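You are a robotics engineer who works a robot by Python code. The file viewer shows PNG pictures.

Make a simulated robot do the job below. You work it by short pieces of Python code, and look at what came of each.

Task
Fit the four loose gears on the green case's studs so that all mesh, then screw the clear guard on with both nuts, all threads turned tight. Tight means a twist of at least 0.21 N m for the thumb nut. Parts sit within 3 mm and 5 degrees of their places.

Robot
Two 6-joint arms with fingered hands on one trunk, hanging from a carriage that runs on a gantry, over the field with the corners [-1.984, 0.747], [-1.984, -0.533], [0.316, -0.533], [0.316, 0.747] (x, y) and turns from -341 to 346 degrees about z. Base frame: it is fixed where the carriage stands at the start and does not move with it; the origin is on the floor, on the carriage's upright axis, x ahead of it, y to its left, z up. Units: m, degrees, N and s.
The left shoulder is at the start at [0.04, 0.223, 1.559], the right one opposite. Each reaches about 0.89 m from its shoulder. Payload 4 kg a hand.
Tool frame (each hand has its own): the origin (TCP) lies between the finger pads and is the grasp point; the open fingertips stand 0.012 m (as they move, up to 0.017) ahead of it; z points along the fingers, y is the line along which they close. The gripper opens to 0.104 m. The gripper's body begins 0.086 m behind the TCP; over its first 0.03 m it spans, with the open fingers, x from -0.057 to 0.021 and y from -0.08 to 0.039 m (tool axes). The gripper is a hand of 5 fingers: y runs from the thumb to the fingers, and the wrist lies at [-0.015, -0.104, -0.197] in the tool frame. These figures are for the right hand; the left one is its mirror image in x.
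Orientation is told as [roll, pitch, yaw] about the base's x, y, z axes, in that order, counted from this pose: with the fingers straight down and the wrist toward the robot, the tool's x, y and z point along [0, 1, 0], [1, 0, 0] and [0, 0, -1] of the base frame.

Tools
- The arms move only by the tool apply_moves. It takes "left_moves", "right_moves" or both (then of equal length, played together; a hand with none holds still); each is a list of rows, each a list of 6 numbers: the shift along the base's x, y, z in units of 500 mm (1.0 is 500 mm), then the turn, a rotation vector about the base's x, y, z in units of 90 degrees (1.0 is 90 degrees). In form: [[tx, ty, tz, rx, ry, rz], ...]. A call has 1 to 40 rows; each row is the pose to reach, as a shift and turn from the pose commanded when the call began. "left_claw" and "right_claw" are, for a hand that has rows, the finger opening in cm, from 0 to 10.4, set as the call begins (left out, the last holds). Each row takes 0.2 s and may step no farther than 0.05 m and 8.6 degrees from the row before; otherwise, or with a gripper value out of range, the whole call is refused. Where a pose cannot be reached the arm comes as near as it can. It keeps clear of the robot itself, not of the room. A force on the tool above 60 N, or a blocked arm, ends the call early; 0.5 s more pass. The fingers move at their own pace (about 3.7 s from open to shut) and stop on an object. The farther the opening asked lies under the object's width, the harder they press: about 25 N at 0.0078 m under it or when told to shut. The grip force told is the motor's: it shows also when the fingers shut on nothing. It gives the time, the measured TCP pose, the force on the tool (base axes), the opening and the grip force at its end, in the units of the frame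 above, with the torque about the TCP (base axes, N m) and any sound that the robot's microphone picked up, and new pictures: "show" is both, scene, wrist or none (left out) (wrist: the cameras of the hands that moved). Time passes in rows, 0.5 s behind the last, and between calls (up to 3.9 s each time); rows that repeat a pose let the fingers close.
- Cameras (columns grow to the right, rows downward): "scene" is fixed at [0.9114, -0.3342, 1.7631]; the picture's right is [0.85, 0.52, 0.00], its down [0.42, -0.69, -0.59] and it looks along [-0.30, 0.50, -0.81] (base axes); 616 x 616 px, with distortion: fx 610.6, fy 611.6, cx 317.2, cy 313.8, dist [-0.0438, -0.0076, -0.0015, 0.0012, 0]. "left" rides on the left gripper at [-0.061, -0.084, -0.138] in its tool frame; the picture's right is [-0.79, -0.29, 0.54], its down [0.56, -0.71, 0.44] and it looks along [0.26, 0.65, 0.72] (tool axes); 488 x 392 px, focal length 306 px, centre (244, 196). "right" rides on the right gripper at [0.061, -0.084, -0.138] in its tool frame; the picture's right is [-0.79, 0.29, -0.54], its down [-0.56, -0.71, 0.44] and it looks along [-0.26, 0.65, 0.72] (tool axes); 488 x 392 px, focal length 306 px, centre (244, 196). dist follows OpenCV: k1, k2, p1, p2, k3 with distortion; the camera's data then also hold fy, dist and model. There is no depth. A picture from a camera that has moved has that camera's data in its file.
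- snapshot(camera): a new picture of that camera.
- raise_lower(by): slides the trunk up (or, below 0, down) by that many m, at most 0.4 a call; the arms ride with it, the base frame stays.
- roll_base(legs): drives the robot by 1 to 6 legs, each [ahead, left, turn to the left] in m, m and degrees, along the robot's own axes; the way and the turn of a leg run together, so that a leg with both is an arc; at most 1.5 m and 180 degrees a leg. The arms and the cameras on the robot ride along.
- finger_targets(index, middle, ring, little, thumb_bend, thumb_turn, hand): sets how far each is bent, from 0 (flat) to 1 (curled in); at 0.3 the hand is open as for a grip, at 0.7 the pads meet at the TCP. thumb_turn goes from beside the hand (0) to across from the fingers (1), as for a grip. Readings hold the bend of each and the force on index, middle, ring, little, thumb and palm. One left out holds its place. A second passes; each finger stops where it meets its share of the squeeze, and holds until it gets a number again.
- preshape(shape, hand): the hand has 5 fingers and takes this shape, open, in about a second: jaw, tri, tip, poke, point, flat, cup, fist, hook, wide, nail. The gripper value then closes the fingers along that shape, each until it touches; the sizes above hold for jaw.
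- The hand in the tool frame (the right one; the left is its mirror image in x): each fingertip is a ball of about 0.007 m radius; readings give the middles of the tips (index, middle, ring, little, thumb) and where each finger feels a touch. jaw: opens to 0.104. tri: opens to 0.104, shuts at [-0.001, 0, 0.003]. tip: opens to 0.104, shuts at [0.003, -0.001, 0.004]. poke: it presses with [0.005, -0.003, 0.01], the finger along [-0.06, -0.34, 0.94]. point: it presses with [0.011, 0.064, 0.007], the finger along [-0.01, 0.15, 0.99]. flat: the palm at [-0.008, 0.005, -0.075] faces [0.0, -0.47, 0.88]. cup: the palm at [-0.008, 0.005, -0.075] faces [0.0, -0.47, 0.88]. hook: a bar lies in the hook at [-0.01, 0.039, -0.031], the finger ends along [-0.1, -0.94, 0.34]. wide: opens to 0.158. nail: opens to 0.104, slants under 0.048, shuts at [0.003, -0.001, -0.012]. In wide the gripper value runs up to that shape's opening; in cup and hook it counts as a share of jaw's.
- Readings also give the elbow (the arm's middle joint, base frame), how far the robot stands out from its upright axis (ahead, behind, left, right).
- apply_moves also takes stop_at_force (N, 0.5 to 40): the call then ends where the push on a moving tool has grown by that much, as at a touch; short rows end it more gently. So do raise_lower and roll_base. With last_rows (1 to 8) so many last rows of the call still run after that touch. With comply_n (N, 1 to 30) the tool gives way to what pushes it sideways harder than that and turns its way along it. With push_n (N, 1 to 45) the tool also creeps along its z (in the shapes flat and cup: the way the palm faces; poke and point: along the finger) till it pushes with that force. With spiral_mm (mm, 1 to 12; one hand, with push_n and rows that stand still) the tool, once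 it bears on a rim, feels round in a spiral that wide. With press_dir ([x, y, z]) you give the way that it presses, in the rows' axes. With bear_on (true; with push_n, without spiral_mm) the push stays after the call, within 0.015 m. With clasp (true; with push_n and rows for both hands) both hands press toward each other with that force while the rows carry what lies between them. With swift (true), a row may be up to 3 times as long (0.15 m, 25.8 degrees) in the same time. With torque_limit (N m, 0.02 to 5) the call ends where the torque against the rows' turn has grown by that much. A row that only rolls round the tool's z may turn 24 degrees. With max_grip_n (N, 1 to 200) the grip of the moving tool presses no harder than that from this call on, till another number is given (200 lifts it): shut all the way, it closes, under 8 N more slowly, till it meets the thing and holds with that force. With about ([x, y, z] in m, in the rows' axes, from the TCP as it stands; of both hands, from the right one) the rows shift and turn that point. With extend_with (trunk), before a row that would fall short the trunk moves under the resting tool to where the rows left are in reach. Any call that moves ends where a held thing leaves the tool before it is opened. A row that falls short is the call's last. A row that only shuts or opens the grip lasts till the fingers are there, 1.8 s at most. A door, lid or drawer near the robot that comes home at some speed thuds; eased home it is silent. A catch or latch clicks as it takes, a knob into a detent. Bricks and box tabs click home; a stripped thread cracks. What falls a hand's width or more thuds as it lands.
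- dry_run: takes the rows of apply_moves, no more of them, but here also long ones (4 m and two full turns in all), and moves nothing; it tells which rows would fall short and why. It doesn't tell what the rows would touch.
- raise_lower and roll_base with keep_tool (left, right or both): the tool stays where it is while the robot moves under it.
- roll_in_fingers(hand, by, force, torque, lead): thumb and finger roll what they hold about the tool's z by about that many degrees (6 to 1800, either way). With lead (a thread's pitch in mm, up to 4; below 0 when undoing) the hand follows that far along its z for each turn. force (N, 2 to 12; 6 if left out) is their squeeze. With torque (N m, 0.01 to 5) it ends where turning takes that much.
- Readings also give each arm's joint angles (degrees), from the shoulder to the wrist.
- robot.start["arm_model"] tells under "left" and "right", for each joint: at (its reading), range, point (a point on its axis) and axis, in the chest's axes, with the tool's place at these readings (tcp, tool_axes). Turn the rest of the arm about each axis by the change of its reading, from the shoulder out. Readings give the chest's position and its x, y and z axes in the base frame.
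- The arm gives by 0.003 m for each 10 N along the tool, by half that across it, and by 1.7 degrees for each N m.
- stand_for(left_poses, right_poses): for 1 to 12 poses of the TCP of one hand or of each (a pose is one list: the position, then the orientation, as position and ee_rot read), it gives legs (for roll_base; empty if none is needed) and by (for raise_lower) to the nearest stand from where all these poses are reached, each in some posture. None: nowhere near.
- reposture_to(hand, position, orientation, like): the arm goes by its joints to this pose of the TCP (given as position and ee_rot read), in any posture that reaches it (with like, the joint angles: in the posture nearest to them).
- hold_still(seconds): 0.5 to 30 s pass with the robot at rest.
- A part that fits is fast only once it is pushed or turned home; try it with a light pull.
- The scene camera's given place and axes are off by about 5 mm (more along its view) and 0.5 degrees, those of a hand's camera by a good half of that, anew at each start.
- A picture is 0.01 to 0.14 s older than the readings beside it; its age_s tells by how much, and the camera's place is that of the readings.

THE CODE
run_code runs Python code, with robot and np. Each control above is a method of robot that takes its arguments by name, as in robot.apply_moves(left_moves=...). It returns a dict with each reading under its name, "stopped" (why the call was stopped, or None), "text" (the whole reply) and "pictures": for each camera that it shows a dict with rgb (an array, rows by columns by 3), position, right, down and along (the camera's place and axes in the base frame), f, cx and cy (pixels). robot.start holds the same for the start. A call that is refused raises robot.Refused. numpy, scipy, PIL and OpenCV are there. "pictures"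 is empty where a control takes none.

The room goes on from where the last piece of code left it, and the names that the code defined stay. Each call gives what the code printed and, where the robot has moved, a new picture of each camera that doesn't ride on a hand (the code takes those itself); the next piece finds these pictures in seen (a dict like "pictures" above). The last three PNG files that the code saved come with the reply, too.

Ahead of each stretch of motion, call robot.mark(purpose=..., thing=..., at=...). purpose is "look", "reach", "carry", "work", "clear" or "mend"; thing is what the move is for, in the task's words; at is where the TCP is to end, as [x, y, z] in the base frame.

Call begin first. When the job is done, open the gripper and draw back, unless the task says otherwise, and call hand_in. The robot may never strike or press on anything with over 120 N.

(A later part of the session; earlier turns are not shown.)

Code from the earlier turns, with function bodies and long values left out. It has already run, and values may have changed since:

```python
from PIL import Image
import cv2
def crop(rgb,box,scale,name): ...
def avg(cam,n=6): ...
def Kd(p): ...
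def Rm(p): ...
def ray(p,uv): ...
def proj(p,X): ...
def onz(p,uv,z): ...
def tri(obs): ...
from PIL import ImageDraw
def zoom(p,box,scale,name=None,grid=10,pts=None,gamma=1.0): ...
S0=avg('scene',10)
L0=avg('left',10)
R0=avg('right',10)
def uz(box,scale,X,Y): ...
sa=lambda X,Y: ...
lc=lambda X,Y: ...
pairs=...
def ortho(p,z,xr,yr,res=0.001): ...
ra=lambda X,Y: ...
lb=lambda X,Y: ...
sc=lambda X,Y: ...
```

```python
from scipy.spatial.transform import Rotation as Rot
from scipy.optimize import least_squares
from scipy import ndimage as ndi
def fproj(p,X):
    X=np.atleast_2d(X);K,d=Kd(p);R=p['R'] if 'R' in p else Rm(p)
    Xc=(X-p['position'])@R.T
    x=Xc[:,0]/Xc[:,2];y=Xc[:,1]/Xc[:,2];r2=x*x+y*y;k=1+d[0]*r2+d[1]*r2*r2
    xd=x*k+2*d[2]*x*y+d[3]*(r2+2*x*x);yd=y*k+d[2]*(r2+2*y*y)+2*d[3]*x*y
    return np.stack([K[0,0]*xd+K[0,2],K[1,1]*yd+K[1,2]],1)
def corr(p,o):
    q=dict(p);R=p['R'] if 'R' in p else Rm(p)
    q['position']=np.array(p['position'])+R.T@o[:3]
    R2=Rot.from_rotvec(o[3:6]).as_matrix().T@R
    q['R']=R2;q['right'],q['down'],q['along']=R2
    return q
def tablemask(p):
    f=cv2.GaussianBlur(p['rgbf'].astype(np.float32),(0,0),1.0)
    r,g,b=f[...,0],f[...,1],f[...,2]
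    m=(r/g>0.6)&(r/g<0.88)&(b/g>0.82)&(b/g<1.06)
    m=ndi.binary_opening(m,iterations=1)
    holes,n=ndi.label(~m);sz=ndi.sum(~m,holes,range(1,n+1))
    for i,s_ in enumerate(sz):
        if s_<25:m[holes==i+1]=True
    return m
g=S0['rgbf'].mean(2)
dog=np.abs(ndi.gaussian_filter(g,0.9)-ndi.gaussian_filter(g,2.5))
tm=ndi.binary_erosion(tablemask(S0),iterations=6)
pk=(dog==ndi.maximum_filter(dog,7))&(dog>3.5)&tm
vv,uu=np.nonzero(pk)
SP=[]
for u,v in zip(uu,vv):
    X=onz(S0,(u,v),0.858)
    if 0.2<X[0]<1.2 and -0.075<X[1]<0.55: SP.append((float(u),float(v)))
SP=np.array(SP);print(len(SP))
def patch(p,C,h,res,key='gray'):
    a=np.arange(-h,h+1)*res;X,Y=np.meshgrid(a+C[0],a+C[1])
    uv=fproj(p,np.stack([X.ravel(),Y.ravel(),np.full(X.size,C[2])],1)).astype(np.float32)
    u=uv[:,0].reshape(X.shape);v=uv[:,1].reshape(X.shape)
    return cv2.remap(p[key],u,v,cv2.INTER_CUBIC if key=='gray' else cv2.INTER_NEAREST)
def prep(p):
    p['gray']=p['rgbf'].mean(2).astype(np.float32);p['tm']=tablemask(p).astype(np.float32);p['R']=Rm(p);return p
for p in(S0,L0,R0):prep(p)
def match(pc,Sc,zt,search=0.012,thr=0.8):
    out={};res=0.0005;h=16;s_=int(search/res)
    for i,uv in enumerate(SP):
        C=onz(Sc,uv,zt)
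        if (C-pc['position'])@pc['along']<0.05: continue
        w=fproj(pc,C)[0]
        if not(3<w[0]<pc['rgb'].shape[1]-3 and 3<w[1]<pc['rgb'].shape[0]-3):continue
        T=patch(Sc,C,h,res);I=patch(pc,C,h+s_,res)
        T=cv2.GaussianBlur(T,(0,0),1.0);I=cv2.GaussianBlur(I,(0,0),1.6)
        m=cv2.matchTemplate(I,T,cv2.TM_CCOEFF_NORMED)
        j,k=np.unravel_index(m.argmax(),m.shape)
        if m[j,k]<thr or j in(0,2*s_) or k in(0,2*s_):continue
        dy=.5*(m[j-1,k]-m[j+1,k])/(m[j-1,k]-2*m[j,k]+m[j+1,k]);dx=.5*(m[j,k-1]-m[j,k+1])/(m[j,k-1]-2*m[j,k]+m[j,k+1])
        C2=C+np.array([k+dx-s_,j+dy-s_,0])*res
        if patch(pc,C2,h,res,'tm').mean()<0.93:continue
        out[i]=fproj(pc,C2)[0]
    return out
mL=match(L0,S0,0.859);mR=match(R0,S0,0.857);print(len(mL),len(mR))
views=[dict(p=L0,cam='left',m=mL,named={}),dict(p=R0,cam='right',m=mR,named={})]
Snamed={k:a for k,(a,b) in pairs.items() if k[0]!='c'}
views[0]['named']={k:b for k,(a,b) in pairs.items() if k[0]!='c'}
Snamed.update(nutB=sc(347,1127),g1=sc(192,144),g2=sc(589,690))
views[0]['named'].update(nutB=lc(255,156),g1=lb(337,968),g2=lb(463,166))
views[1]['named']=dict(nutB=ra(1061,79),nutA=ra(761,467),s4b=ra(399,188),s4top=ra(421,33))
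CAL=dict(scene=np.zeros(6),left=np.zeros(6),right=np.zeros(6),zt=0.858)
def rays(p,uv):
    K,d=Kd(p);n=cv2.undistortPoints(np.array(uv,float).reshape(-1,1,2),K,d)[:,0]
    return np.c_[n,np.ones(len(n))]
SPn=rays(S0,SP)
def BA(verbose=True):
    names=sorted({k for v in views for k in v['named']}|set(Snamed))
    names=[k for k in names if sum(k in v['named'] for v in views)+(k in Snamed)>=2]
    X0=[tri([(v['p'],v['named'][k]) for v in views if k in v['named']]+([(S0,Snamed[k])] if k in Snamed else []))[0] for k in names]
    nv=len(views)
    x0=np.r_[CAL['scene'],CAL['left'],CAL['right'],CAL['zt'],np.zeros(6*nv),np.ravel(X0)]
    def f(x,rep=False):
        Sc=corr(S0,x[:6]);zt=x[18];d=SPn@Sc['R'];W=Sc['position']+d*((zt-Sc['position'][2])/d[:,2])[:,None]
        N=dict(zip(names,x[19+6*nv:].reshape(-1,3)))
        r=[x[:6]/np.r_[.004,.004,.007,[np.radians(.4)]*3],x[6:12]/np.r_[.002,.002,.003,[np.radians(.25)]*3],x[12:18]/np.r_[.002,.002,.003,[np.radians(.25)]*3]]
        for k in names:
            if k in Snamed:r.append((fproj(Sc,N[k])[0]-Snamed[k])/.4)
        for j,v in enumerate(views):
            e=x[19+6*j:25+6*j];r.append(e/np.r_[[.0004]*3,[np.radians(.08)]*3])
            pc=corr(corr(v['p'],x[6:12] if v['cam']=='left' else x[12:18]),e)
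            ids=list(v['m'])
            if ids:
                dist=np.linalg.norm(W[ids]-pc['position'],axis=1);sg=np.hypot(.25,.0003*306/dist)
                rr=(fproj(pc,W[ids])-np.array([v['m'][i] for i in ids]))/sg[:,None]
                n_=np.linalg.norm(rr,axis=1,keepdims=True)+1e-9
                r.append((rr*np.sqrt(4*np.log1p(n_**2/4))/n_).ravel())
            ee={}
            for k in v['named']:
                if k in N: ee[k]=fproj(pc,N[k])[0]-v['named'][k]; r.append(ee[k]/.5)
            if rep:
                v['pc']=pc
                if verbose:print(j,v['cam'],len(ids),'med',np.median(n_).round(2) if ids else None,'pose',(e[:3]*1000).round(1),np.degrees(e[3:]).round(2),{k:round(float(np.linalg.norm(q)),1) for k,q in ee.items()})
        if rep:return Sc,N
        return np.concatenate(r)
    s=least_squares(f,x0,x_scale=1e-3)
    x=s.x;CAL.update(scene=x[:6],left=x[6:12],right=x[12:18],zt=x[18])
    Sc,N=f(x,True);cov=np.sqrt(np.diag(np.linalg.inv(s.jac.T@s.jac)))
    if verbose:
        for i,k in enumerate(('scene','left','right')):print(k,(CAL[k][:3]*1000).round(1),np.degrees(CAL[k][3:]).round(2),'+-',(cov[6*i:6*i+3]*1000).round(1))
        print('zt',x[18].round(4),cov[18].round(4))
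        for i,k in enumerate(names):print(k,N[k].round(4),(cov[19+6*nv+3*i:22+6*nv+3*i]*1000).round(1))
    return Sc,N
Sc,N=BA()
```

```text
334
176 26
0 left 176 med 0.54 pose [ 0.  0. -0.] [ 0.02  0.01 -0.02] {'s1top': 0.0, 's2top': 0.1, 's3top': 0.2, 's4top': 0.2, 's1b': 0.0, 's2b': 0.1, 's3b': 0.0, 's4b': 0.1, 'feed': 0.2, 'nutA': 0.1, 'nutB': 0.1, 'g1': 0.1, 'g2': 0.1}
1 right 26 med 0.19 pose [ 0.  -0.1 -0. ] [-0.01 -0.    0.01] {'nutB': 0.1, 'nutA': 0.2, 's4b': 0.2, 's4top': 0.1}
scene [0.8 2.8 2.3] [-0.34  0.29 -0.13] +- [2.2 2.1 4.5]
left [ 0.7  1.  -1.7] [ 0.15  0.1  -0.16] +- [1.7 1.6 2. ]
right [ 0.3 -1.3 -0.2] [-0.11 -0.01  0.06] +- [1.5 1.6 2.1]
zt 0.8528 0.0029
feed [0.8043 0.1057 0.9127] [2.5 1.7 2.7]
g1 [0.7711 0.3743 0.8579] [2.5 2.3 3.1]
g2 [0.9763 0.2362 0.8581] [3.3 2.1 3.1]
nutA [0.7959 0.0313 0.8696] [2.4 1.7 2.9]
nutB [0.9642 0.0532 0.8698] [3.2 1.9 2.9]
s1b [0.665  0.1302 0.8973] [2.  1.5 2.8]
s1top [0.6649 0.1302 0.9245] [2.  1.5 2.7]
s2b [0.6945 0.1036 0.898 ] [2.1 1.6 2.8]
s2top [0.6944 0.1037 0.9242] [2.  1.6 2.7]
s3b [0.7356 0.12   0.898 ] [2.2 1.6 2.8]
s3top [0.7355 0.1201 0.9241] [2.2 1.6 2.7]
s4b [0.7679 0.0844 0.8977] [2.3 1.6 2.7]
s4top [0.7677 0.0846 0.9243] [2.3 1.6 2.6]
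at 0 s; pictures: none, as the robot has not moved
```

```python
zt=CAL['zt']
sb=lambda X,Y: uz((210,230),8,X,Y)
def ring(p,C,r,n=720):
    a=np.arange(n)*2*np.pi/n
    uv=fproj(p,np.c_[C[0]+r*np.cos(a),C[1]+r*np.sin(a),np.full(n,C[2])]).astype(np.float32)
    return cv2.remap(p['rgbf'].astype(np.float32),uv[:,:1],uv[:,1:],cv2.INTER_CUBIC)[:,0]
def teeth(p,C,rs):
    best=[]
    for dx in np.arange(-2,2.1,.5)*1e-3:
      for dy in np.arange(-2,2.1,.5)*1e-3:
        for r in rs:
            F=np.fft.rfft(ring(p,C+[dx,dy,0],r),axis=0);A=np.linalg.norm(F,axis=1)
            k=10+A[10:40].argmax();best.append((round(A[k]/360,1),k,round(r*1e3,1),dx*1e3,dy*1e3))
    return sorted(best)[::-1][:2]
G={'white':(sb(216,165),sb(208,131)),'brass':(sb(262,630),sb(255,592)),'black':(sb(704,606),sb(703,565)),'blue':(sb(316,1015),sb(311,978))}
for k,(c,h) in G.items():
    C=onz(Sc,c,zt+.010);print(k,C.round(4),[onz(Sc,h,zt+z).round(4) for z in(.022,.026)],teeth(Sc,C,np.arange(.014,.032,.001)))
M=onz(Sc,sa(297,246),N['feed'][2]);print('motor',M)
for k,C in(('motor',M),('feed',N['feed'])):
    print(k,teeth(Sc,np.r_[C[:2],0.908],np.arange(.011,.026,.001)))
ch=[M,N['s1top'],N['s2top'],N['s3top'],N['s4top'],N['feed']]
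print(np.array([[np.linalg.norm((a-b)[:2])*1e3 for a in ch] for b in ch]).round(1))
print('post2 top',tri([(Sc,sa(1030,553)),(views[0]['pc'],lc(264,262))]))
print('post2 sh',tri([(Sc,sa(1022,581)),(views[0]['pc'],lc(277,309))]))
print('knob',tri([(Sc,sc(393,366)),(views[0]['pc'],lb(372,488))]))
print(onz(Sc,sa(191,122),0.947),onz(Sc,sa(195,210),0.897),onz(Sc,sa(1006,635),0.897), np.linalg.norm(N['g1']-N['g2']))
o=ortho(Sc,0.908,(0.57,0.88),(0.04,0.18),0.00025);Image.fromarray(o).save('a.png')
o=ortho(Sc,zt+.01,(0.32,0.6),(0.04,0.32),0.00028);Image.fromarray((255*(o/255)**.7).astype(np.uint8)).save('b.png')
```

```text
white [0.3715 0.2626 0.8628] [array([0.3708, 0.2625, 0.8748]), array([0.3732, 0.2598, 0.8788])] [(np.float32(79.2), np.int64(28), np.float64(28.0), np.float64(0.0), np.float64(-0.5)), (np.float32(78.4), np.int64(28), np.float64(28.0), np.float64(0.0), np.float64(-1.0))]
brass [0.4622 0.1542 0.8628] [array([0.4608, 0.1554, 0.8748]), array([0.4628, 0.1532, 0.8788])] [(np.float32(38.6), np.int64(24), np.float64(24.0), np.float64(-1.0), np.float64(0.5)), (np.float32(37.5), np.int64(24), np.float64(24.0), np.float64(-1.0), np.float64(1.0))]
black [0.5442 0.2123 0.8628] [array([0.5428, 0.2146, 0.8748]), array([0.5445, 0.2121, 0.8788])] [(np.float32(24.7), np.int64(18), np.float64(18.0), np.float64(1.0), np.float64(-1.5)), (np.float32(24.2), np.int64(18), np.float64(18.0), np.float64(1.0), np.float64(-2.0))]
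blue [0.5313 0.0767 0.8628] [array([0.5302, 0.0782, 0.8748]), array([0.5319, 0.0764, 0.8788])] [(np.float32(29.3), np.int64(19), np.float64(20.0), np.float64(-0.5), np.float64(0.5)), (np.float32(28.6), np.int64(19), np.float64(20.0), np.float64(0.0), np.float64(0.5))]
motor [0.63472271 0.10615909 0.91274968]
motor [(np.float32(20.2), np.int64(13), np.float64(14.0), np.float64(0.0), np.float64(0.5)), (np.float32(20.2), np.int64(13), np.float64(14.0), np.float64(0.0), np.float64(0.0))]
feed [(np.float32(33.5), np.int64(21), np.float64(21.0), np.float64(0.0), np.float64(-0.5)), (np.float32(33.1), np.int64(21), np.float64(22.0), np.float64(0.0), np.float64(-0.5))]
[[  0.   38.6  59.7 101.7 134.7 169.6]
 [ 38.6   0.   39.7  71.3 112.5 141.5]
 [ 59.7  39.7   0.   44.3  75.8 109.9]
 [101.7  71.3  44.3   0.   48.   70.3]
 [134.7 112.5  75.8  48.    0.   42.2]
 [169.6 141.5 109.9  70.3  42.2   0. ]]
post2 top (array([0.84644174, 0.10985313, 0.94209531]), [0.1, 0.1])
post2 sh (array([0.84679436, 0.10976866, 0.92709047]), [0.0, 0.0])
knob (array([0.87310017, 0.30503544, 0.88008789]), [0.3, 0.3])
[0.60163981 0.10644041 0.947     ] [0.59924937 0.10951564 0.897     ] [0.84748941 0.10967751 0.897     ] 0.2472813643291705
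at 0 s; pictures: a.png, b.png
```

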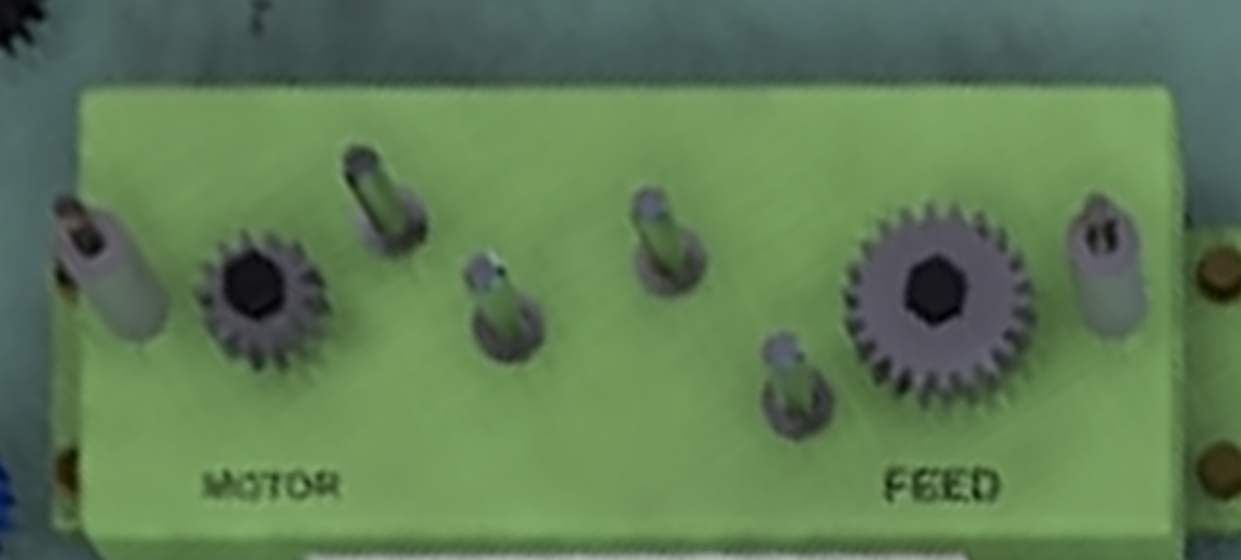

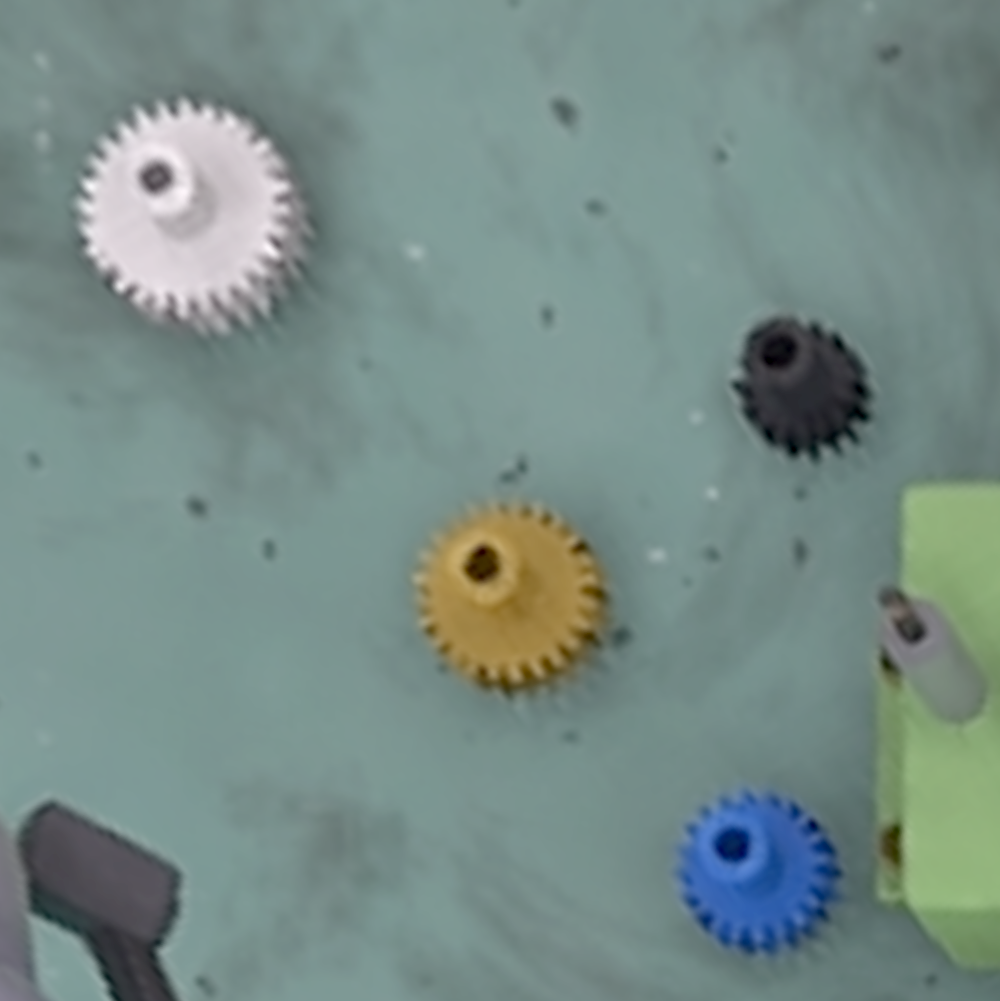

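```python
AM=robot.start['arm_model']
R00=np.array([[0,1,0],[1,0,0],[0,0,-1.]]).T
def Rtool(rpy): return Rot.from_euler('xyz',rpy,degrees=True).as_matrix()@R00
def fk(q,h='right'):
    m=AM[h];R=np.eye(3);t=np.zeros(3);pts=[]
    for i in range(7):
        a=np.array(m['axis'][i]);p=np.array(m['point'][i]);pts.append(R@p+t)
        if i==2:continue
        Ri=Rot.from_rotvec(a/np.linalg.norm(a)*np.radians(q[i]-m['at'][i])).as_matrix()
        t=R@(p-Ri@p)+t;R=R@Ri
    return R@m['tcp']+t,R@np.array(m['tool_axes']).T,pts
def ik(pos,rpy,chest,head=0,h='right',q0=None):
    Rh=Rot.from_euler('z',head,degrees=True).as_matrix()
    p=Rh.T@(np.array(pos)-chest);Rt=Rh.T@Rtool(rpy);m=AM[h];idx=[0,1,3,4,5,6]
    lo,hi=np.array(m['range'])[idx].T
    def f(x):
        q=np.zeros(7);q[idx]=x;a,b,_=fk(q,h);return np.r_[(a-p)*1000,np.degrees(Rot.from_matrix(b@Rt.T).as_rotvec())*3]
    s=least_squares(f,np.array(q0 if q0 is not None else [15,10,0,85,0,-60,0.])[idx],bounds=(lo,hi))
    q=np.zeros(7);q[idx]=s.x;return q,np.linalg.norm(s.fun),Rh@fk(q,h)[2][3]+chest
T={'white':([.372,.261,.875],0),'whiteup':([.372,.261,.96],0),'brass':([.462,.154,.875],0),'black':([.544,.213,.875],0),'blue':([.531,.077,.875],0),'s1':([.665,.13,.92],0),'s4':([.768,.085,.92],0),'knob':([.873,.305,.872],-10),'gpl':([.723,.11,.946],24),'nutA':([.796,.031,.868],0),'nutB':([.964,.053,.868],0),'p1':([.599,.11,.95],0),'p2':([.847,.11,.95],0)}
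for ch_ in([0.05,.25,1.46],[0.05,.3,1.40],[0.1,.28,1.5],[.25,.3,1.46]):
    print(ch_)
    for k,(p,y) in T.items():
        q,e,el=ik(p,[0,0,y],np.array(ch_));print('  ',k,q.round(0),round(e,1),el.round(2))
print(robot.stand_for(right_poses=[p+[0,0,y] for k,(p,y) in T.items() if k!='whiteup'])['text'])
print(robot.stand_for(right_poses=[p+[0,0,y] for k,(p,y) in list(T.items())[:7]])['text'])
print('tape',onz(Sc,(264,170),zt),onz(Sc,(264,153),zt+.048),'bottle',onz(L0,(201,129),zt))
```

```text
[0.05, 0.25, 1.46]
   white [-22. -23.   0.  99.  19. -45. -30.] 93.0 [-0.    0.16  1.16]
   whiteup [-23. -23.   0. 116.  21. -63. -25.] 114.7 [-0.01  0.16  1.16]
   brass [-10. -23.   0.  92. -15. -46.  -5.] 21.6 [0.06 0.16 1.14]
   black [  6. -23.   0.  72. -18. -44.   3.] 34.3 [0.16 0.16 1.15]
   blue [ -0. -14.   0.  85. -15. -48.   2.] 0.0 [0.12 0.11 1.13]
   s1 [ 24. -16.   0.  59. -22. -48.  11.] 0.0 [0.25 0.12 1.17]
   s4 [ 53.  -9.   0.   7. -22. -23.  22.] 10.6 [0.38 0.08 1.28]
   knob [ 49. -18.   0.   2. -87. -14.  97.] 154.2 [0.36 0.13 1.27]
   gpl [ 38.  -9.   0.  47.   7. -51. -23.] 0.0 [0.32 0.08 1.21]
   nutA [ 49.  -4.   0.   8. -15. -14.  16.] 55.4 [0.37 0.05 1.26]
   nutB [ 54.  -4.   0.  11.   1. -10.  -0.] 188.4 [0.38 0.05 1.28]
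   p1 [ 11. -19.   0.  84. -20. -58.   2.] 0.0 [0.18 0.14 1.15]
   p2 [ 57. -10.   0.   6. -27. -19.  29.] 58.9 [0.39 0.09 1.3 ]
[0.05, 0.3, 1.4]
   white [-24. -23.   0. 115.  12. -59. -23.] 82.4 [-0.01  0.21  1.1 ]
   whiteup [-22. -23.   0. 130.  14. -78. -19.] 99.7 [0.   0.21 1.09]
   brass [-11. -23.   0. 107. -16. -58.  -9.] 8.2 [0.06 0.21 1.08]
   black [  4. -23.   0.  89. -17. -57.  -2.] 23.3 [0.14 0.21 1.09]
   blue [ -0.  -8.   0.  99.  -8. -61.  -1.] 0.0 [0.12 0.13 1.06]
   s1 [ 23. -13.   0.  75. -14. -61.   4.] 0.0 [0.25 0.15 1.1 ]
   s4 [ 46.  -5.   0.  37.  -7. -46.   6.] 0.0 [0.36 0.11 1.18]
   knob [ 54. -17.   0.   2. -69. -17.  80.] 112.8 [0.37 0.18 1.23]
   gpl [ 37.  -4.   0.  62.  11. -64. -24.] 0.0 [0.32 0.1  1.14]
   nutA [ 55.  -0.   0.  10.  -2. -23.   2.] 27.2 [0.39 0.08 1.23]
   nutB [ 57.  -2.   0.  10.  -4. -12.   4.] 159.7 [0.4  0.09 1.24]
   p1 [ 13. -14.   0.  96. -13. -71.  -1.] 0.0 [0.19 0.16 1.08]
   p2 [ 62.  -7.   0.   8. -13. -28.  14.] 33.6 [0.41 0.12 1.27]
[0.1, 0.28, 1.5]
   white [-30. -23.   0.  98.  19. -33. -34.] 70.9 [0.01 0.19 1.21]
   whiteup [-34. -23.   0. 116.  23. -51. -33.] 93.9 [-0.01  0.19  1.22]
   brass [-18. -23.   0.  91. -22. -36.  -1.] 0.5 [0.07 0.19 1.19]
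   black [ -3. -23.   0.  74. -25. -36.   6.] 17.1 [0.16 0.19 1.18]
   blue [ -7. -10.   0.  86. -11. -42.   1.] 0.0 [0.13 0.12 1.16]
   s1 [ 15. -14.   0.  66. -18. -45.   8.] 0.0 [0.25 0.14 1.18]
   s4 [ 40.  -7.   0.  27. -13. -31.  12.] 0.0 [0.38 0.1  1.26]
   knob [ 46. -16.   0.   2. -91. -14. 101.] 130.4 [0.4  0.15 1.29]
   gpl [ 28.  -6.   0.  58.  10. -52. -27.] 0.0 [0.33 0.09 1.21]
   nutA [ 45.  -2.   0.  10.  -7. -13.   7.] 41.6 [0.4  0.07 1.28]
   nutB [ 50.  -2.   0.  11.  12.  -9. -12.] 168.5 [0.42 0.07 1.3 ]
   p1 [  3. -15.   0.  89. -16. -54.   0.] 0.0 [0.18 0.15 1.17]
   p2 [ 53.  -8.   0.   7. -24. -19.  24.] 36.4 [0.43 0.1  1.32]
[0.25, 0.3, 1.46]
   white [ -60.  -23.    0.  106.  154.   -1. -172.] 45.7 [0.03 0.21 1.27]
   whiteup [-66. -23.   0. 130.  55. -37. -66.] 89.6 [0.01 0.21 1.3 ]
   brass [-44. -23.   0. 117.   1. -36. -23.] 17.8 [0.09 0.21 1.21]
   black [-29. -23.   0. 108.   3. -44. -21.] 44.8 [0.16 0.21 1.17]
   blue [-33. -11.   0. 113.  -5. -43.  -6.] 0.0 [0.13 0.14 1.16]
   s1 [-11. -20.   0. 105. -16. -56.  -6.] 0.0 [0.26 0.19 1.14]
   s4 [  6.  -8.   0.  89.  -8. -57.   0.] 0.0 [0.35 0.13 1.12]
   knob [ 44. -22.   0.   2. -72. -29.  80.] 2.7 [0.53 0.21 1.25]
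   gpl [  1.  -7.   0. 103.   9. -70. -27.] 0.0 [0.32 0.12 1.12]
   nutA [ 11.  -0.   0.  72.  -0. -47.   0.] 0.0 [0.39 0.08 1.13]
   nutB [ 49.  -2.   0.  10.  -8. -17.   8.] 31.8 [0.57 0.09 1.26]
   p1 [-22. -21.   0. 120. -13. -60. -12.] 0.0 [0.2  0.2  1.15]
   p2 [ 19. -10.   0.  75. -12. -58.   3.] 0.0 [0.43 0.14 1.15]
legs: None
by: None
legs: [[0.0, 0.075, 0.0], [0.0, 0.0, 60.0]]
by: -0.2
tape [0.28040802 0.49068159 0.85284436] [0.28364764 0.49136756 0.90084436] bottle [1.16141344 0.50753365 0.85284436]
at 0 s; pictures: scene
```

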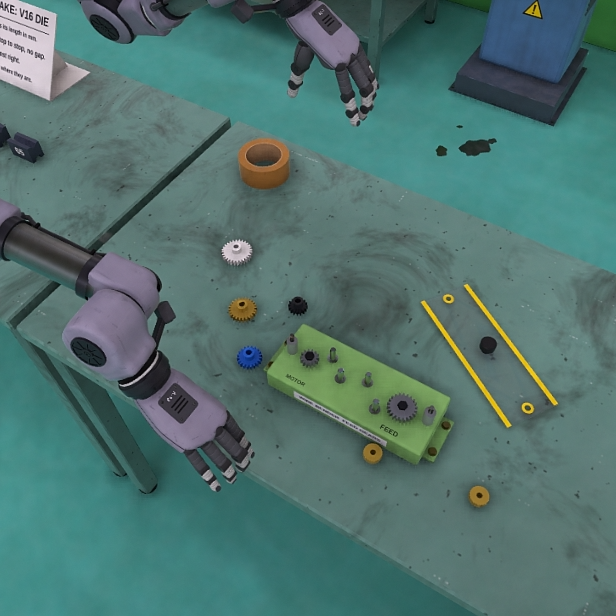

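```python
for ch_,ks in(([0.13,.45,1.42],list(T)[:7]),([.31,.45,1.42],list(T)[7:]),([.31,.42,1.40],list(T)[7:])):
    print(ch_)
    for k in ks:
        p,y=T[k]
        for dy in(-25,0,25):
            q,e,el=ik(p,[0,0,y+dy],np.array(ch_));print('  ',k,dy,q.round(0),round(e,1),el.round(2))
print(onz(Sc,(50,99),zt),onz(Sc,(89,72),zt),onz(Sc,(30,155),zt),onz(Sc,(555,125),0),onz(Sc,(380,90),0),onz(Sc,(500,230),zt))
```

```text
[0.13, 0.45, 1.42]
   white -25 [-40. -23.   0. 119. -22. -42.  15.] 25.5 [-0.01  0.36  1.16]
   white 0 [-41. -23.   0. 124.  -7. -45. -18.] 0.7 [-0.01  0.36  1.16]
   white 25 [-38. -11.   0. 127.  13. -57. -38.] 0.0 [-0.02  0.29  1.14]
   whiteup -25 [-40. -23.   0. 138. -11. -62.   5.] 44.3 [-0.01  0.36  1.16]
   whiteup 0 [-41. -23.   0. 141.  -1. -64. -21.] 17.4 [-0.01  0.36  1.16]
   whiteup 25 [-38. -17.   0. 142.  10. -74. -39.] 0.0 [-0.01  0.32  1.14]
   brass -25 [-25.  -4.   0. 113. -21. -54.  29.] 0.0 [0.05 0.25 1.1 ]
   brass 0 [-26.   6.   0. 116.   4. -53.   3.] 0.0 [0.05 0.19 1.1 ]
   brass 25 [-25.  18.   0. 117.  28. -56. -21.] 0.0 [0.06 0.12 1.11]
   black -25 [-11. -14.   0. 101. -30. -56.  27.] 0.0 [0.14 0.31 1.09]
   black 0 [-12.  -7.   0. 106.  -5. -58.  -2.] 0.0 [0.13 0.27 1.08]
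   black 25 [-10.   2.   0. 108.  18. -64. -27.] 0.0 [0.14 0.21 1.08]
   blue -25 [-14.  12.   0. 103.  -8. -57.  34.] 0.0 [0.12 0.16 1.09]
   blue 0 [-16.  21.   0. 105.  16. -52.   7.] 0.0 [0.11 0.11 1.1 ]
   blue 25 [-14.  29.   0. 104.  42. -54. -23.] 0.0 [0.13 0.06 1.12]
   s1 -25 [  9.   1.   0.  89. -15. -65.  28.] 0.0 [0.26 0.22 1.09]
   s1 0 [  9.   8.   0.  92.   8. -64.   0.] 0.0 [0.25 0.18 1.09]
   s1 25 [ 11.  15.   0.  91.  31. -68. -26.] 0.0 [0.26 0.14 1.1 ]
   s4 -25 [ 29.   6.   0.  60. -11. -55.  27.] 0.0 [0.36 0.19 1.13]
   s4 0 [ 29.  11.   0.  63.  13. -55.  -6.] 0.0 [0.36 0.16 1.14]
   s4 25 [ 34.  15.   0.  56.  35. -61. -39.] 0.0 [0.38 0.14 1.16]
[0.31, 0.45, 1.42]
   knob -25 [ 17. -20.   0.  62. -50. -56.  56.] 0.0 [0.47 0.35 1.12]
   knob 0 [ 14. -17.   0.  71. -29. -50.  20.] 0.0 [0.46 0.33 1.11]
   knob 25 [ 15. -13.   0.  76.  -3. -55. -15.] 0.0 [0.46 0.3  1.1 ]
   gpl -25 [-13.  17.   0. 118.  11. -67.  10.] 0.0 [0.31 0.12 1.09]
   gpl 0 [-12.  29.   0. 116.  36. -65. -12.] 0.0 [0.31 0.06 1.12]
   gpl 25 [ -7.  35.   0. 111.  58. -70. -39.] 0.0 [0.34 0.03 1.14]
   nutA -25 [  1.  15.   0.  86.  -2. -54.  30.] 0.0 [0.39 0.14 1.09]
   nutA 0 [  1.  22.   0.  87.  23. -51.  -1.] 0.0 [0.38 0.1  1.1 ]
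   nutA 25 [  5.  28.   0.  83.  48. -57. -34.] 0.0 [0.4  0.06 1.12]
   nutB -25 [ 37.   8.   0.  35. -11. -39.  29.] 0.0 [0.58 0.18 1.17]
   nutB 0 [ 39.  12.   0.  36.  19. -40. -15.] 0.0 [0.59 0.15 1.18]
   nutB 25 [ 51.  16.   0.  18.  44. -44. -60.] 7.8 [0.62 0.13 1.23]
   p1 -25 [-34.  10.   0. 131. -12. -65.  35.] 0.0 [0.18 0.17 1.12]
   p1 0 [-40.  28.   0. 132.   8. -54.  23.] 0.0 [0.18 0.07 1.17]
   p1 25 [-43.  47.   0. 131.  29. -42.   6.] 0.0 [ 0.21 -0.02  1.23]
   p2 -25 [ 11.   4.   0.  93. -12. -70.  26.] 0.0 [0.44 0.2  1.09]
   p2 0 [ 10.  12.   0.  96.  11. -68.   1.] 0.0 [0.44 0.16 1.09]
   p2 25 [ 12.  19.   0.  94.  34. -71. -24.] 0.0 [0.45 0.12 1.11]
[0.31, 0.42, 1.4]
   knob -25 [ 17. -23.   0.  63. -51. -58.  55.] 7.1 [0.47 0.33 1.11]
   knob 0 [ 14. -22.   0.  73. -33. -52.  21.] 0.0 [0.46 0.32 1.1 ]
   knob 25 [ 15. -17.   0.  78.  -8. -57. -14.] 0.0 [0.46 0.3  1.09]
   gpl -25 [-11.  10.   0. 122.   7. -73.   7.] 0.0 [0.31 0.13 1.06]
   gpl 0 [-11.  23.   0. 121.  31. -71. -12.] 0.0 [0.32 0.06 1.08]
   gpl 25 [ -6.  31.   0. 116.  53. -76. -35.] 0.0 [0.35 0.02 1.1 ]
   nutA -25 [  1.  12.   0.  91.  -5. -59.  30.] 0.0 [0.39 0.13 1.06]
   nutA 0 [ -0.  19.   0.  93.  19. -56.   1.] 0.0 [0.38 0.08 1.08]
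   nutA 25 [  3.  26.   0.  90.  43. -60. -29.] 0.0 [0.4  0.05 1.09]
   nutB -25 [ 34.   5.   0.  46. -13. -46.  30.] 0.0 [0.57 0.17 1.13]
   nutB 0 [ 34.  10.   0.  48.  14. -47.  -9.] 0.0 [0.57 0.14 1.14]
   nutB 25 [ 43.  14.   0.  36.  37. -52. -48.] 0.0 [0.6  0.11 1.18]
   p1 -25 [-32.  -1.   0. 135. -16. -69.  25.] 0.0 [0.2  0.21 1.09]
   p1 0 [-37.  17.   0. 137.   5. -63.  14.] 0.0 [0.18 0.09 1.12]
   p1 25 [-40.  39.   0. 136.  27. -52.   3.] 0.0 [ 0.2  -0.02  1.18]
   p2 -25 [ 11.  -1.   0.  96. -16. -74.  25.] 0.0 [0.45 0.2  1.07]
   p2 0 [ 10.   7.   0. 100.   7. -73.   1.] 0.0 [0.44 0.15 1.07]
   p2 25 [ 12.  15.   0.  98.  29. -76. -22.] 0.0 [0.45 0.11 1.08]
[-0.32045677  0.4314208   0.85284436] [-0.31808856  0.56619585  0.85284436] [-0.20376293  0.2572536   0.85284436] [0.6500448  2.22676144 0.        ] [-0.15996095  2.0332831   0.        ] [0.78965643 0.59352701 0.85284436]
at 0 s; pictures: none, as the robot has not moved
```

```python
def brief(r):
    print('t',r['time'],'stop:',r['stopped'])
    for k in('position','ee_rot','ft_force','ft_torque','opening','grip_force','finger forces'):print('  ',k,r.get('right_'+k),end=';')
    print()
robot.mark(purpose='reach',thing='brass gear',at=[0.462,0.154,0.876])
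r=robot.raise_lower(by=-0.15,keep_tool='right');brief(r)
r=robot.roll_base(legs=[[0.09,0.47,0]],keep_tool='right');print(r['text'])
ST=r
```

```text
t 0.8 stop: None
   position [0.6125, -0.1187, 0.983];   ee_rot [-0.1, -0.2, -0.1];   ft_force [-0.1, 0.5, -0.7];   ft_torque [0.01, -0.01, -0.01];   opening 0.1035;   grip_force 0.0;   finger forces [0.0, 0.0, 0.0, 0.0, 0.0, 0.1];
time: 11.0
left_position: [0.5951, 0.8313, 1.1827]
left_ee_rot: [0.0, -0.1, 0.9]
left_ft_force: [-0.2, 0.2, -0.7]
left_ft_torque: [0.05, 0.04, -0.02]
left_opening: 0.1036
left_grip_force: 0.1
left_shape: jaw
left_bend: [0.3, 0.3, 0.3, 0.3, 0.3, 0.98]
left_finger forces: [0.0, 0.0, 0.1, 0.1, 0.0, 0.1]
left_fingertips: [[-0.011, 0.0581, 0.0026], [0.0104, 0.059, 0.0038], [0.031, 0.0582, 0.0002], [0.0549, 0.0545, -0.0179], [-0.0008, -0.0588, 0.0013]]
left_joint angles: [9.6, 19.5, 0.0, 113.2, 17.3, -84.6, 7.6]
left_elbow: [0.2081, 0.8087, 1.2373]
right_position: [0.6169, -0.1121, 0.9807]
right_ee_rot: [-0.1, -0.1, 0.8]
right_ft_force: [0.4, -0.9, -1.2]
right_ft_torque: [-0.06, -0.02, 0.0]
right_opening: 0.1035
right_grip_force: 0.0
right_shape: jaw
right_bend: [0.3, 0.3, 0.3, 0.3, 0.3, 0.98]
right_finger forces: [0.0, 0.0, 0.0, 0.0, 0.0, 0.0]
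right_fingertips: [[0.0109, 0.0581, 0.0035], [-0.0107, 0.0596, 0.004], [-0.0311, 0.0586, 0.0006], [-0.0551, 0.0546, -0.0179], [0.0002, -0.059, 0.0017]]
right_joint angles: [25.8, 33.7, 0.0, 41.9, 53.7, -42.5, -37.7]
right_elbow: [0.2842, 0.0586, 1.3083]
the right upper arm leant on something, up to 57 N
trunk travel left (down, up): [-0.727, 0.073]
robot x, y, heading: [0.0892, 0.473, 0.6]
stands out: [0.597, 0.094, 0.416, 0.651]
chest position: [0.0886, 0.4703, 1.5536]
chest axes: [[0.9999, 0.0137, -0.0001], [-0.0137, 0.9999, -0.0001], [0.0001, 0.0001, 1.0]]
hardest press of base, trunk or arm so far: 57 N
at 11 s; hardest press of base, trunk or arm so far: 57 N; pictures: scene
```

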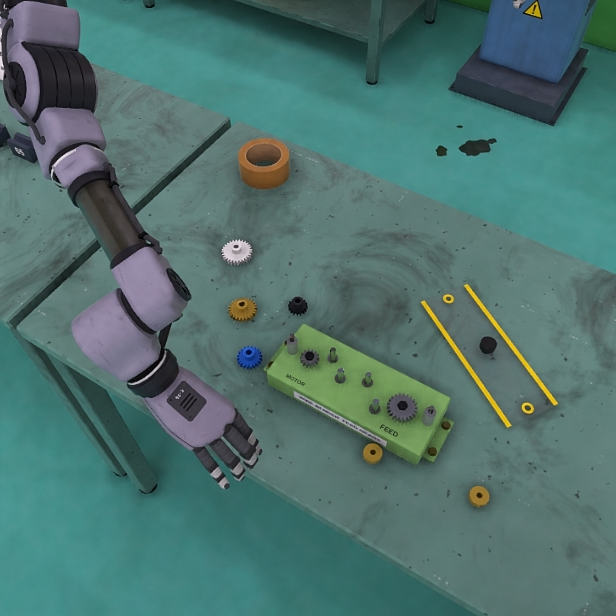

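```python
STD=('time','left_','right_','trunk travel','robot x','stands out','chest ')
def brief(r,more=()):
    global ST; ST=r
    print('t',r['time'],'stop:',r['stopped'],end=' ')
    for k in('position','ee_rot','ft_force','ft_torque','opening','grip_force','finger forces','joint angles')+tuple(more):print(k,np.array(r.get('right_'+k)).tolist(),end='; ')
    print()
    for l_ in r['text'].split('\n'):
        if not l_.startswith(STD) or 'mean' in l_:print('   >>',l_)
for k,y in(('brass',10),('black',20),('white',45),('whiteup',45),('white',60),('s1',0),('s4',0),('blue',0)):
    print(k,y,ik(T[k][0],[0,0,y],np.array([.089,.471,1.42]),0.8)[0].round(0))
print(ik(ST['right_position'],[0,0,0.8],np.array([.089,.471,1.42]),0.8))
r=robot.raise_lower(by=-0.135,keep_tool='right');brief(r);print(r['chest position'],r['left_position'])
```

```text
brass 10 [-20.  16.   0. 112.  17. -54.  -4.]
black 20 [ -4.   5.   0. 102.  18. -62. -20.]
white 45 [-29.   5.   0. 123.  30. -67. -46.]
whiteup 45 [-29.   8.   0. 138.  29. -79. -36.]
white 60 [-25.  10.   0. 122.  39. -75. -57.]
s1 0 [ 15.  11.   0.  83.  11. -61.  -1.]
s4 0 [ 40.  12.   0.  45.  16. -48. -11.]
blue 0 [ -9.  23.   0.  99.  20. -52.   5.]
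(array([ 13.3395145 ,  45.41720321,   0.        ,  75.42884927,
        51.36931787, -56.626738  , -12.38718286]), np.float64(1.630268436927922e-11), array([0.22074479, 0.0047622 , 1.19192748]))
t 13.5 stop: None position [0.6167, -0.112, 0.9812]; ee_rot [-0.1, -0.1, 0.8]; ft_force [0.0, -0.4, -0.5]; ft_torque [-0.01, 0.04, 0.0]; opening 0.1035; grip_force 0.1; finger forces [0.1, 0.0, 0.1, 0.1, 0.0, 0.0]; joint angles [13.3, 45.3, 0.0, 76.1, 50.9, -57.0, -11.8]; 
   >> hardest press of base, trunk or arm so far: 57 N
[0.0874, 0.4697, 1.4182] [0.5955, 0.8309, 1.0492]
at 14 s; hardest press of base, trunk or arm so far: 57 N; pictures: scene
```

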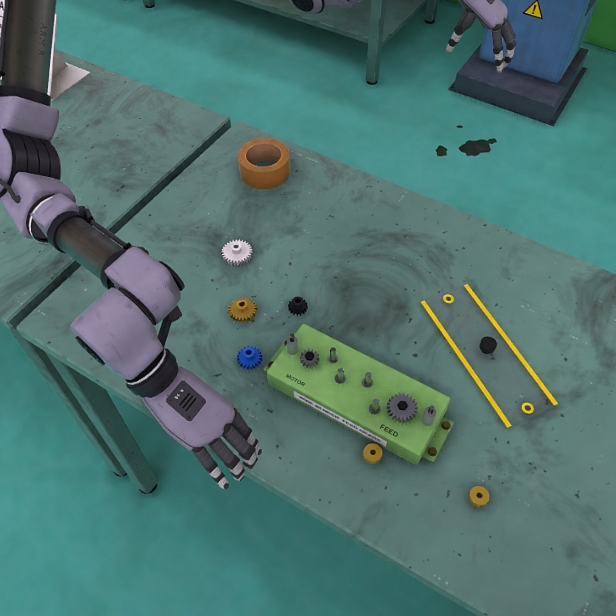

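```python
from scipy.interpolate import PchipInterpolator
def pos(): return np.array(ST['right_position'],float)
def rpy(): return np.array(ST['right_ee_rot'],float)
def plan(wps,step=0.035,astep=7.0,minrows=2):
    W=np.array([np.r_[pos(),rpy()]]+[np.r_[w[:3],(0,0,w[3]) if len(w)==4 else w[3:]] for w in wps])
    d=np.maximum(np.linalg.norm(np.diff(W[:,:3],axis=0),axis=1)/step,np.linalg.norm(np.diff(W[:,3:],axis=0),axis=1)/astep)+1e-6
    s=np.r_[0,np.cumsum(d)];F=PchipInterpolator(s/s[-1],W)
    n=max(minrows,int(np.ceil(s[-1]*1.25)))
    while True:
        t=np.arange(1,n+1)/n;u=0.5*t+0.5*(3*t*t-2*t**3);Q=F(u)
        D=np.diff(np.r_[W[:1],Q],axis=0)
        if np.linalg.norm(D[:,:3],axis=1).max()<0.048 and np.linalg.norm(D[:,3:],axis=1).max()<8.3:break
        n+=1
    R_0=Rtool(W[0,3:])
    rows=[np.r_[(q[:3]-W[0,:3])/.5,np.degrees(Rot.from_matrix(Rtool(q[3:])@R_0.T).as_rotvec())/90].tolist() for q in Q]
    return rows,Q
def check(Q,minroll=0):
    q=ST['right_joint angles'];ch=np.array(ST['chest position']);hd=ST['robot x, y, heading'][2]
    for w in Q:
        q,e,_=ik(w[:3],w[3:],ch,hd,q0=q)
        assert e<1 and q[1]>minroll,('bad posture',w,q,e)
def go(*wps,step=0.035,astep=7.0,minrows=2,claw=None,more=(),**kw):
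    rows,Q=plan(wps,step,astep,minrows);check(Q)
    if claw is not None:kw['right_claw']=claw
    r=robot.apply_moves(right_moves=rows,**kw);brief(r,more);return r
def look(add=True,n=6,name='r.png'):
    p=prep(avg('right',n));p['tcp']=pos();p['rpy']=rpy();p['tips']=np.array(ST['right_fingertips'])
    v=dict(p=p,cam='right',named={});v['pc']=corr(p,CAL['right'])
    v['m']=match(v['pc'],Sc,CAL['zt'],search=0.008,thr=.82)
    if add:views.append(v)
    print('view',len(views)-1 if add else '-','matches',len(v['m']))
    if name:zoom(p,(0,0,488,392),2.4,name,grid=50,gamma=.75)
    return v
look(name=None)
robot.mark(purpose='reach',thing='brass gear',at=[0.462,0.154,0.876])
r=robot.preshape(shape='tri',hand='right');brief(r,('fingertips',))
go([0.545,0.015,0.975,5],claw=4.5,more=('fingertips',))
v=look()
```

```text
view 2 matches 31
t 14.4 stop: None position [0.6168, -0.1119, 0.9809]; ee_rot [-0.1, -0.1, 0.8]; ft_force [-1.0, 0.4, 0.0]; ft_torque [0.02, 0.03, 0.01]; opening 0.104; grip_force 0.1; finger forces [0.0, 0.0, 0.0, 0.0, 0.1, 0.0]; joint angles [13.4, 45.2, 0.0, 76.0, 50.9, -57.0, -11.8]; fingertips [[0.0109, 0.0581, 0.0035], [-0.0107, 0.0596, 0.004], [-0.0261, -0.0074, -0.0514], [-0.0421, -0.0104, -0.0574], [0.0002, -0.059, 0.0017]]; 
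   >> hardest press of base, trunk or arm so far: 57 N
t 16.1 stop: None position [0.5471, 0.0167, 0.9756]; ee_rot [0.1, 0.3, 4.7]; ft_force [-0.9, 0.3, 0.1]; ft_torque [0.0, 0.0, 0.0]; opening 0.0415; grip_force 0.1; finger forces [0.1, 0.0, 0.1, 0.0, 0.0, 0.1]; joint angles [-9.5, 44.8, 0.0, 107.3, 38.4, -56.6, 9.8]; fingertips [[0.0077, 0.0268, 0.0038], [-0.0103, 0.0277, 0.0031], [-0.0261, -0.0074, -0.0555], [-0.0414, -0.0104, -0.0627], [0.0004, -0.0246, 0.0017]]; 
   >> right joints allow a turn about the tool's z of: [120.0, -100.0]
   >> hardest press of base, trunk or arm so far: 57 N
view 3 matches 60
at 16 s; hardest press of base, trunk or arm so far: 57 N; pictures: scene, r.png
```

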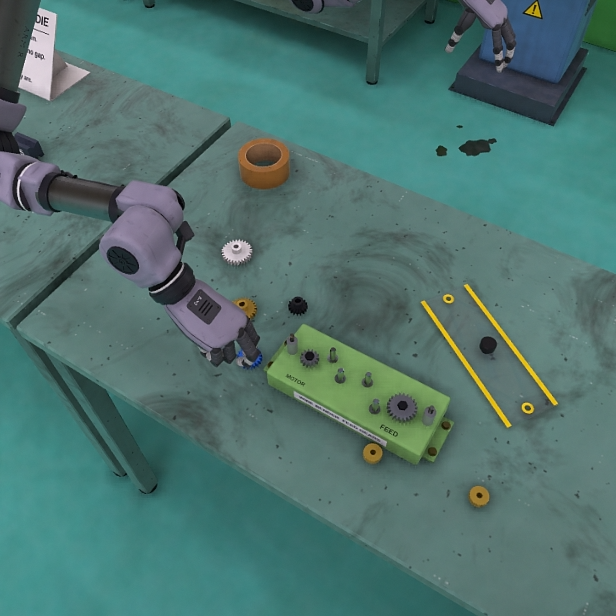

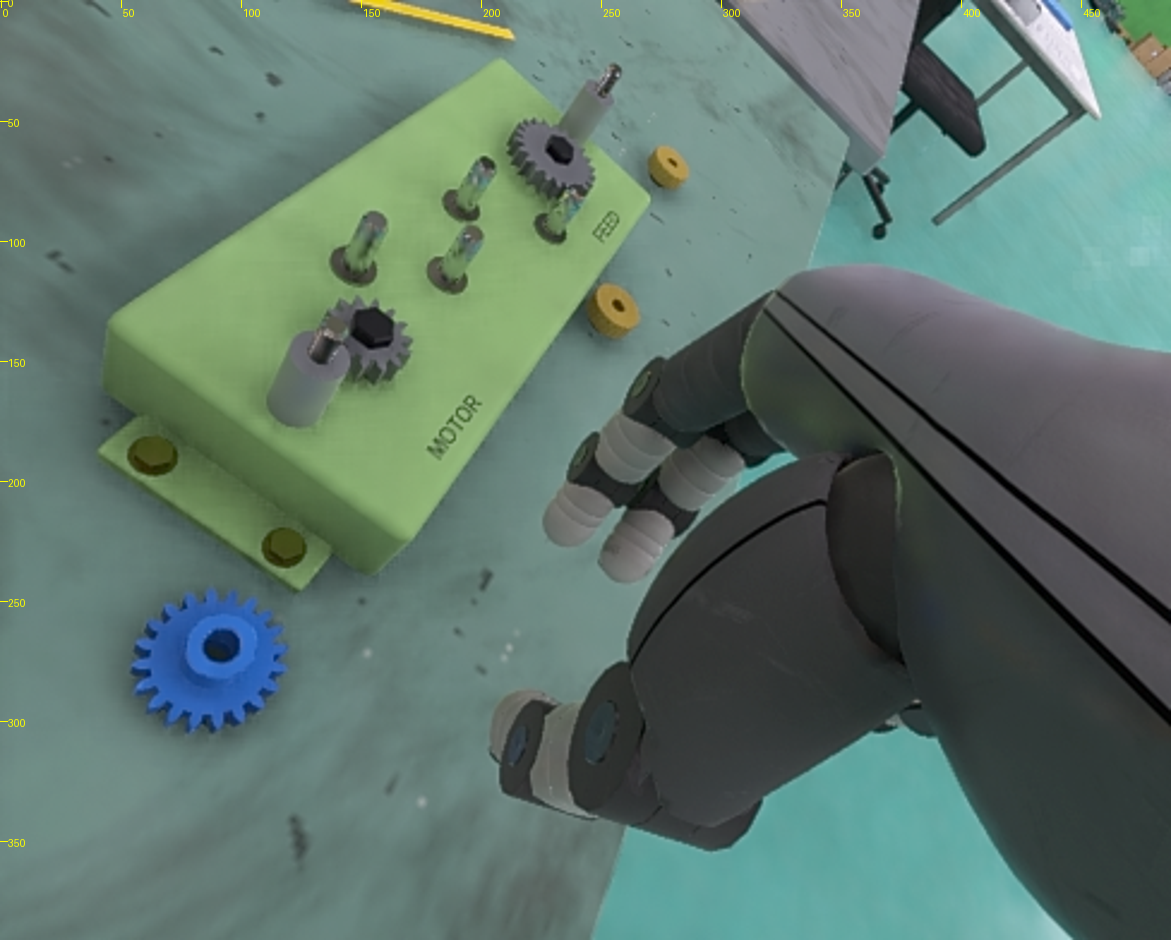

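```python
p=views[3]['p']
Rt0=Rtool(robot.start['right_ee_rot'])
for vv_ in views[1:]:
    q=vv_['p'];t=q.get('tcp',robot.start['right_position']);Rt=Rtool(q.get('rpy',robot.start['right_ee_rot']))
    print((Rt.T@(q['position']-t)).round(4),(q['R']@Rt).round(4).tolist())
print(robot.snapshot(camera='right').keys())
zoom(p,(105,80,215,185),10,'a.png',gamma=.8,pts=fproj(views[3]['pc'],list(N.values())))
zoom(p,(175,15,295,145),9,'b.png',gamma=.8,pts=fproj(views[3]['pc'],list(N.values())))
zoom(p,(45,235,130,315),11,'c.png',gamma=.7)
```

```text
[ 0.0627 -0.0847 -0.1394] [[-0.7884, 0.2867, -0.5443], [-0.5577, -0.7064, 0.4358], [-0.2596, 0.6471, 0.7168]]
[ 0.0621 -0.0829 -0.1392] [[-0.7894, 0.2887, -0.5417], [-0.5574, -0.7067, 0.4357], [-0.2571, 0.6459, 0.7188]]
[ 0.0622 -0.0844 -0.1376] [[-0.7887, 0.2902, -0.542], [-0.559, -0.7056, 0.4355], [-0.256, 0.6464, 0.7187]]
dict_keys(['stopped', 'text', 'taken', 'pictures'])
at 16 s; hardest press of base, trunk or arm so far: 57 N; pictures: a.png, b.png, c.png
```

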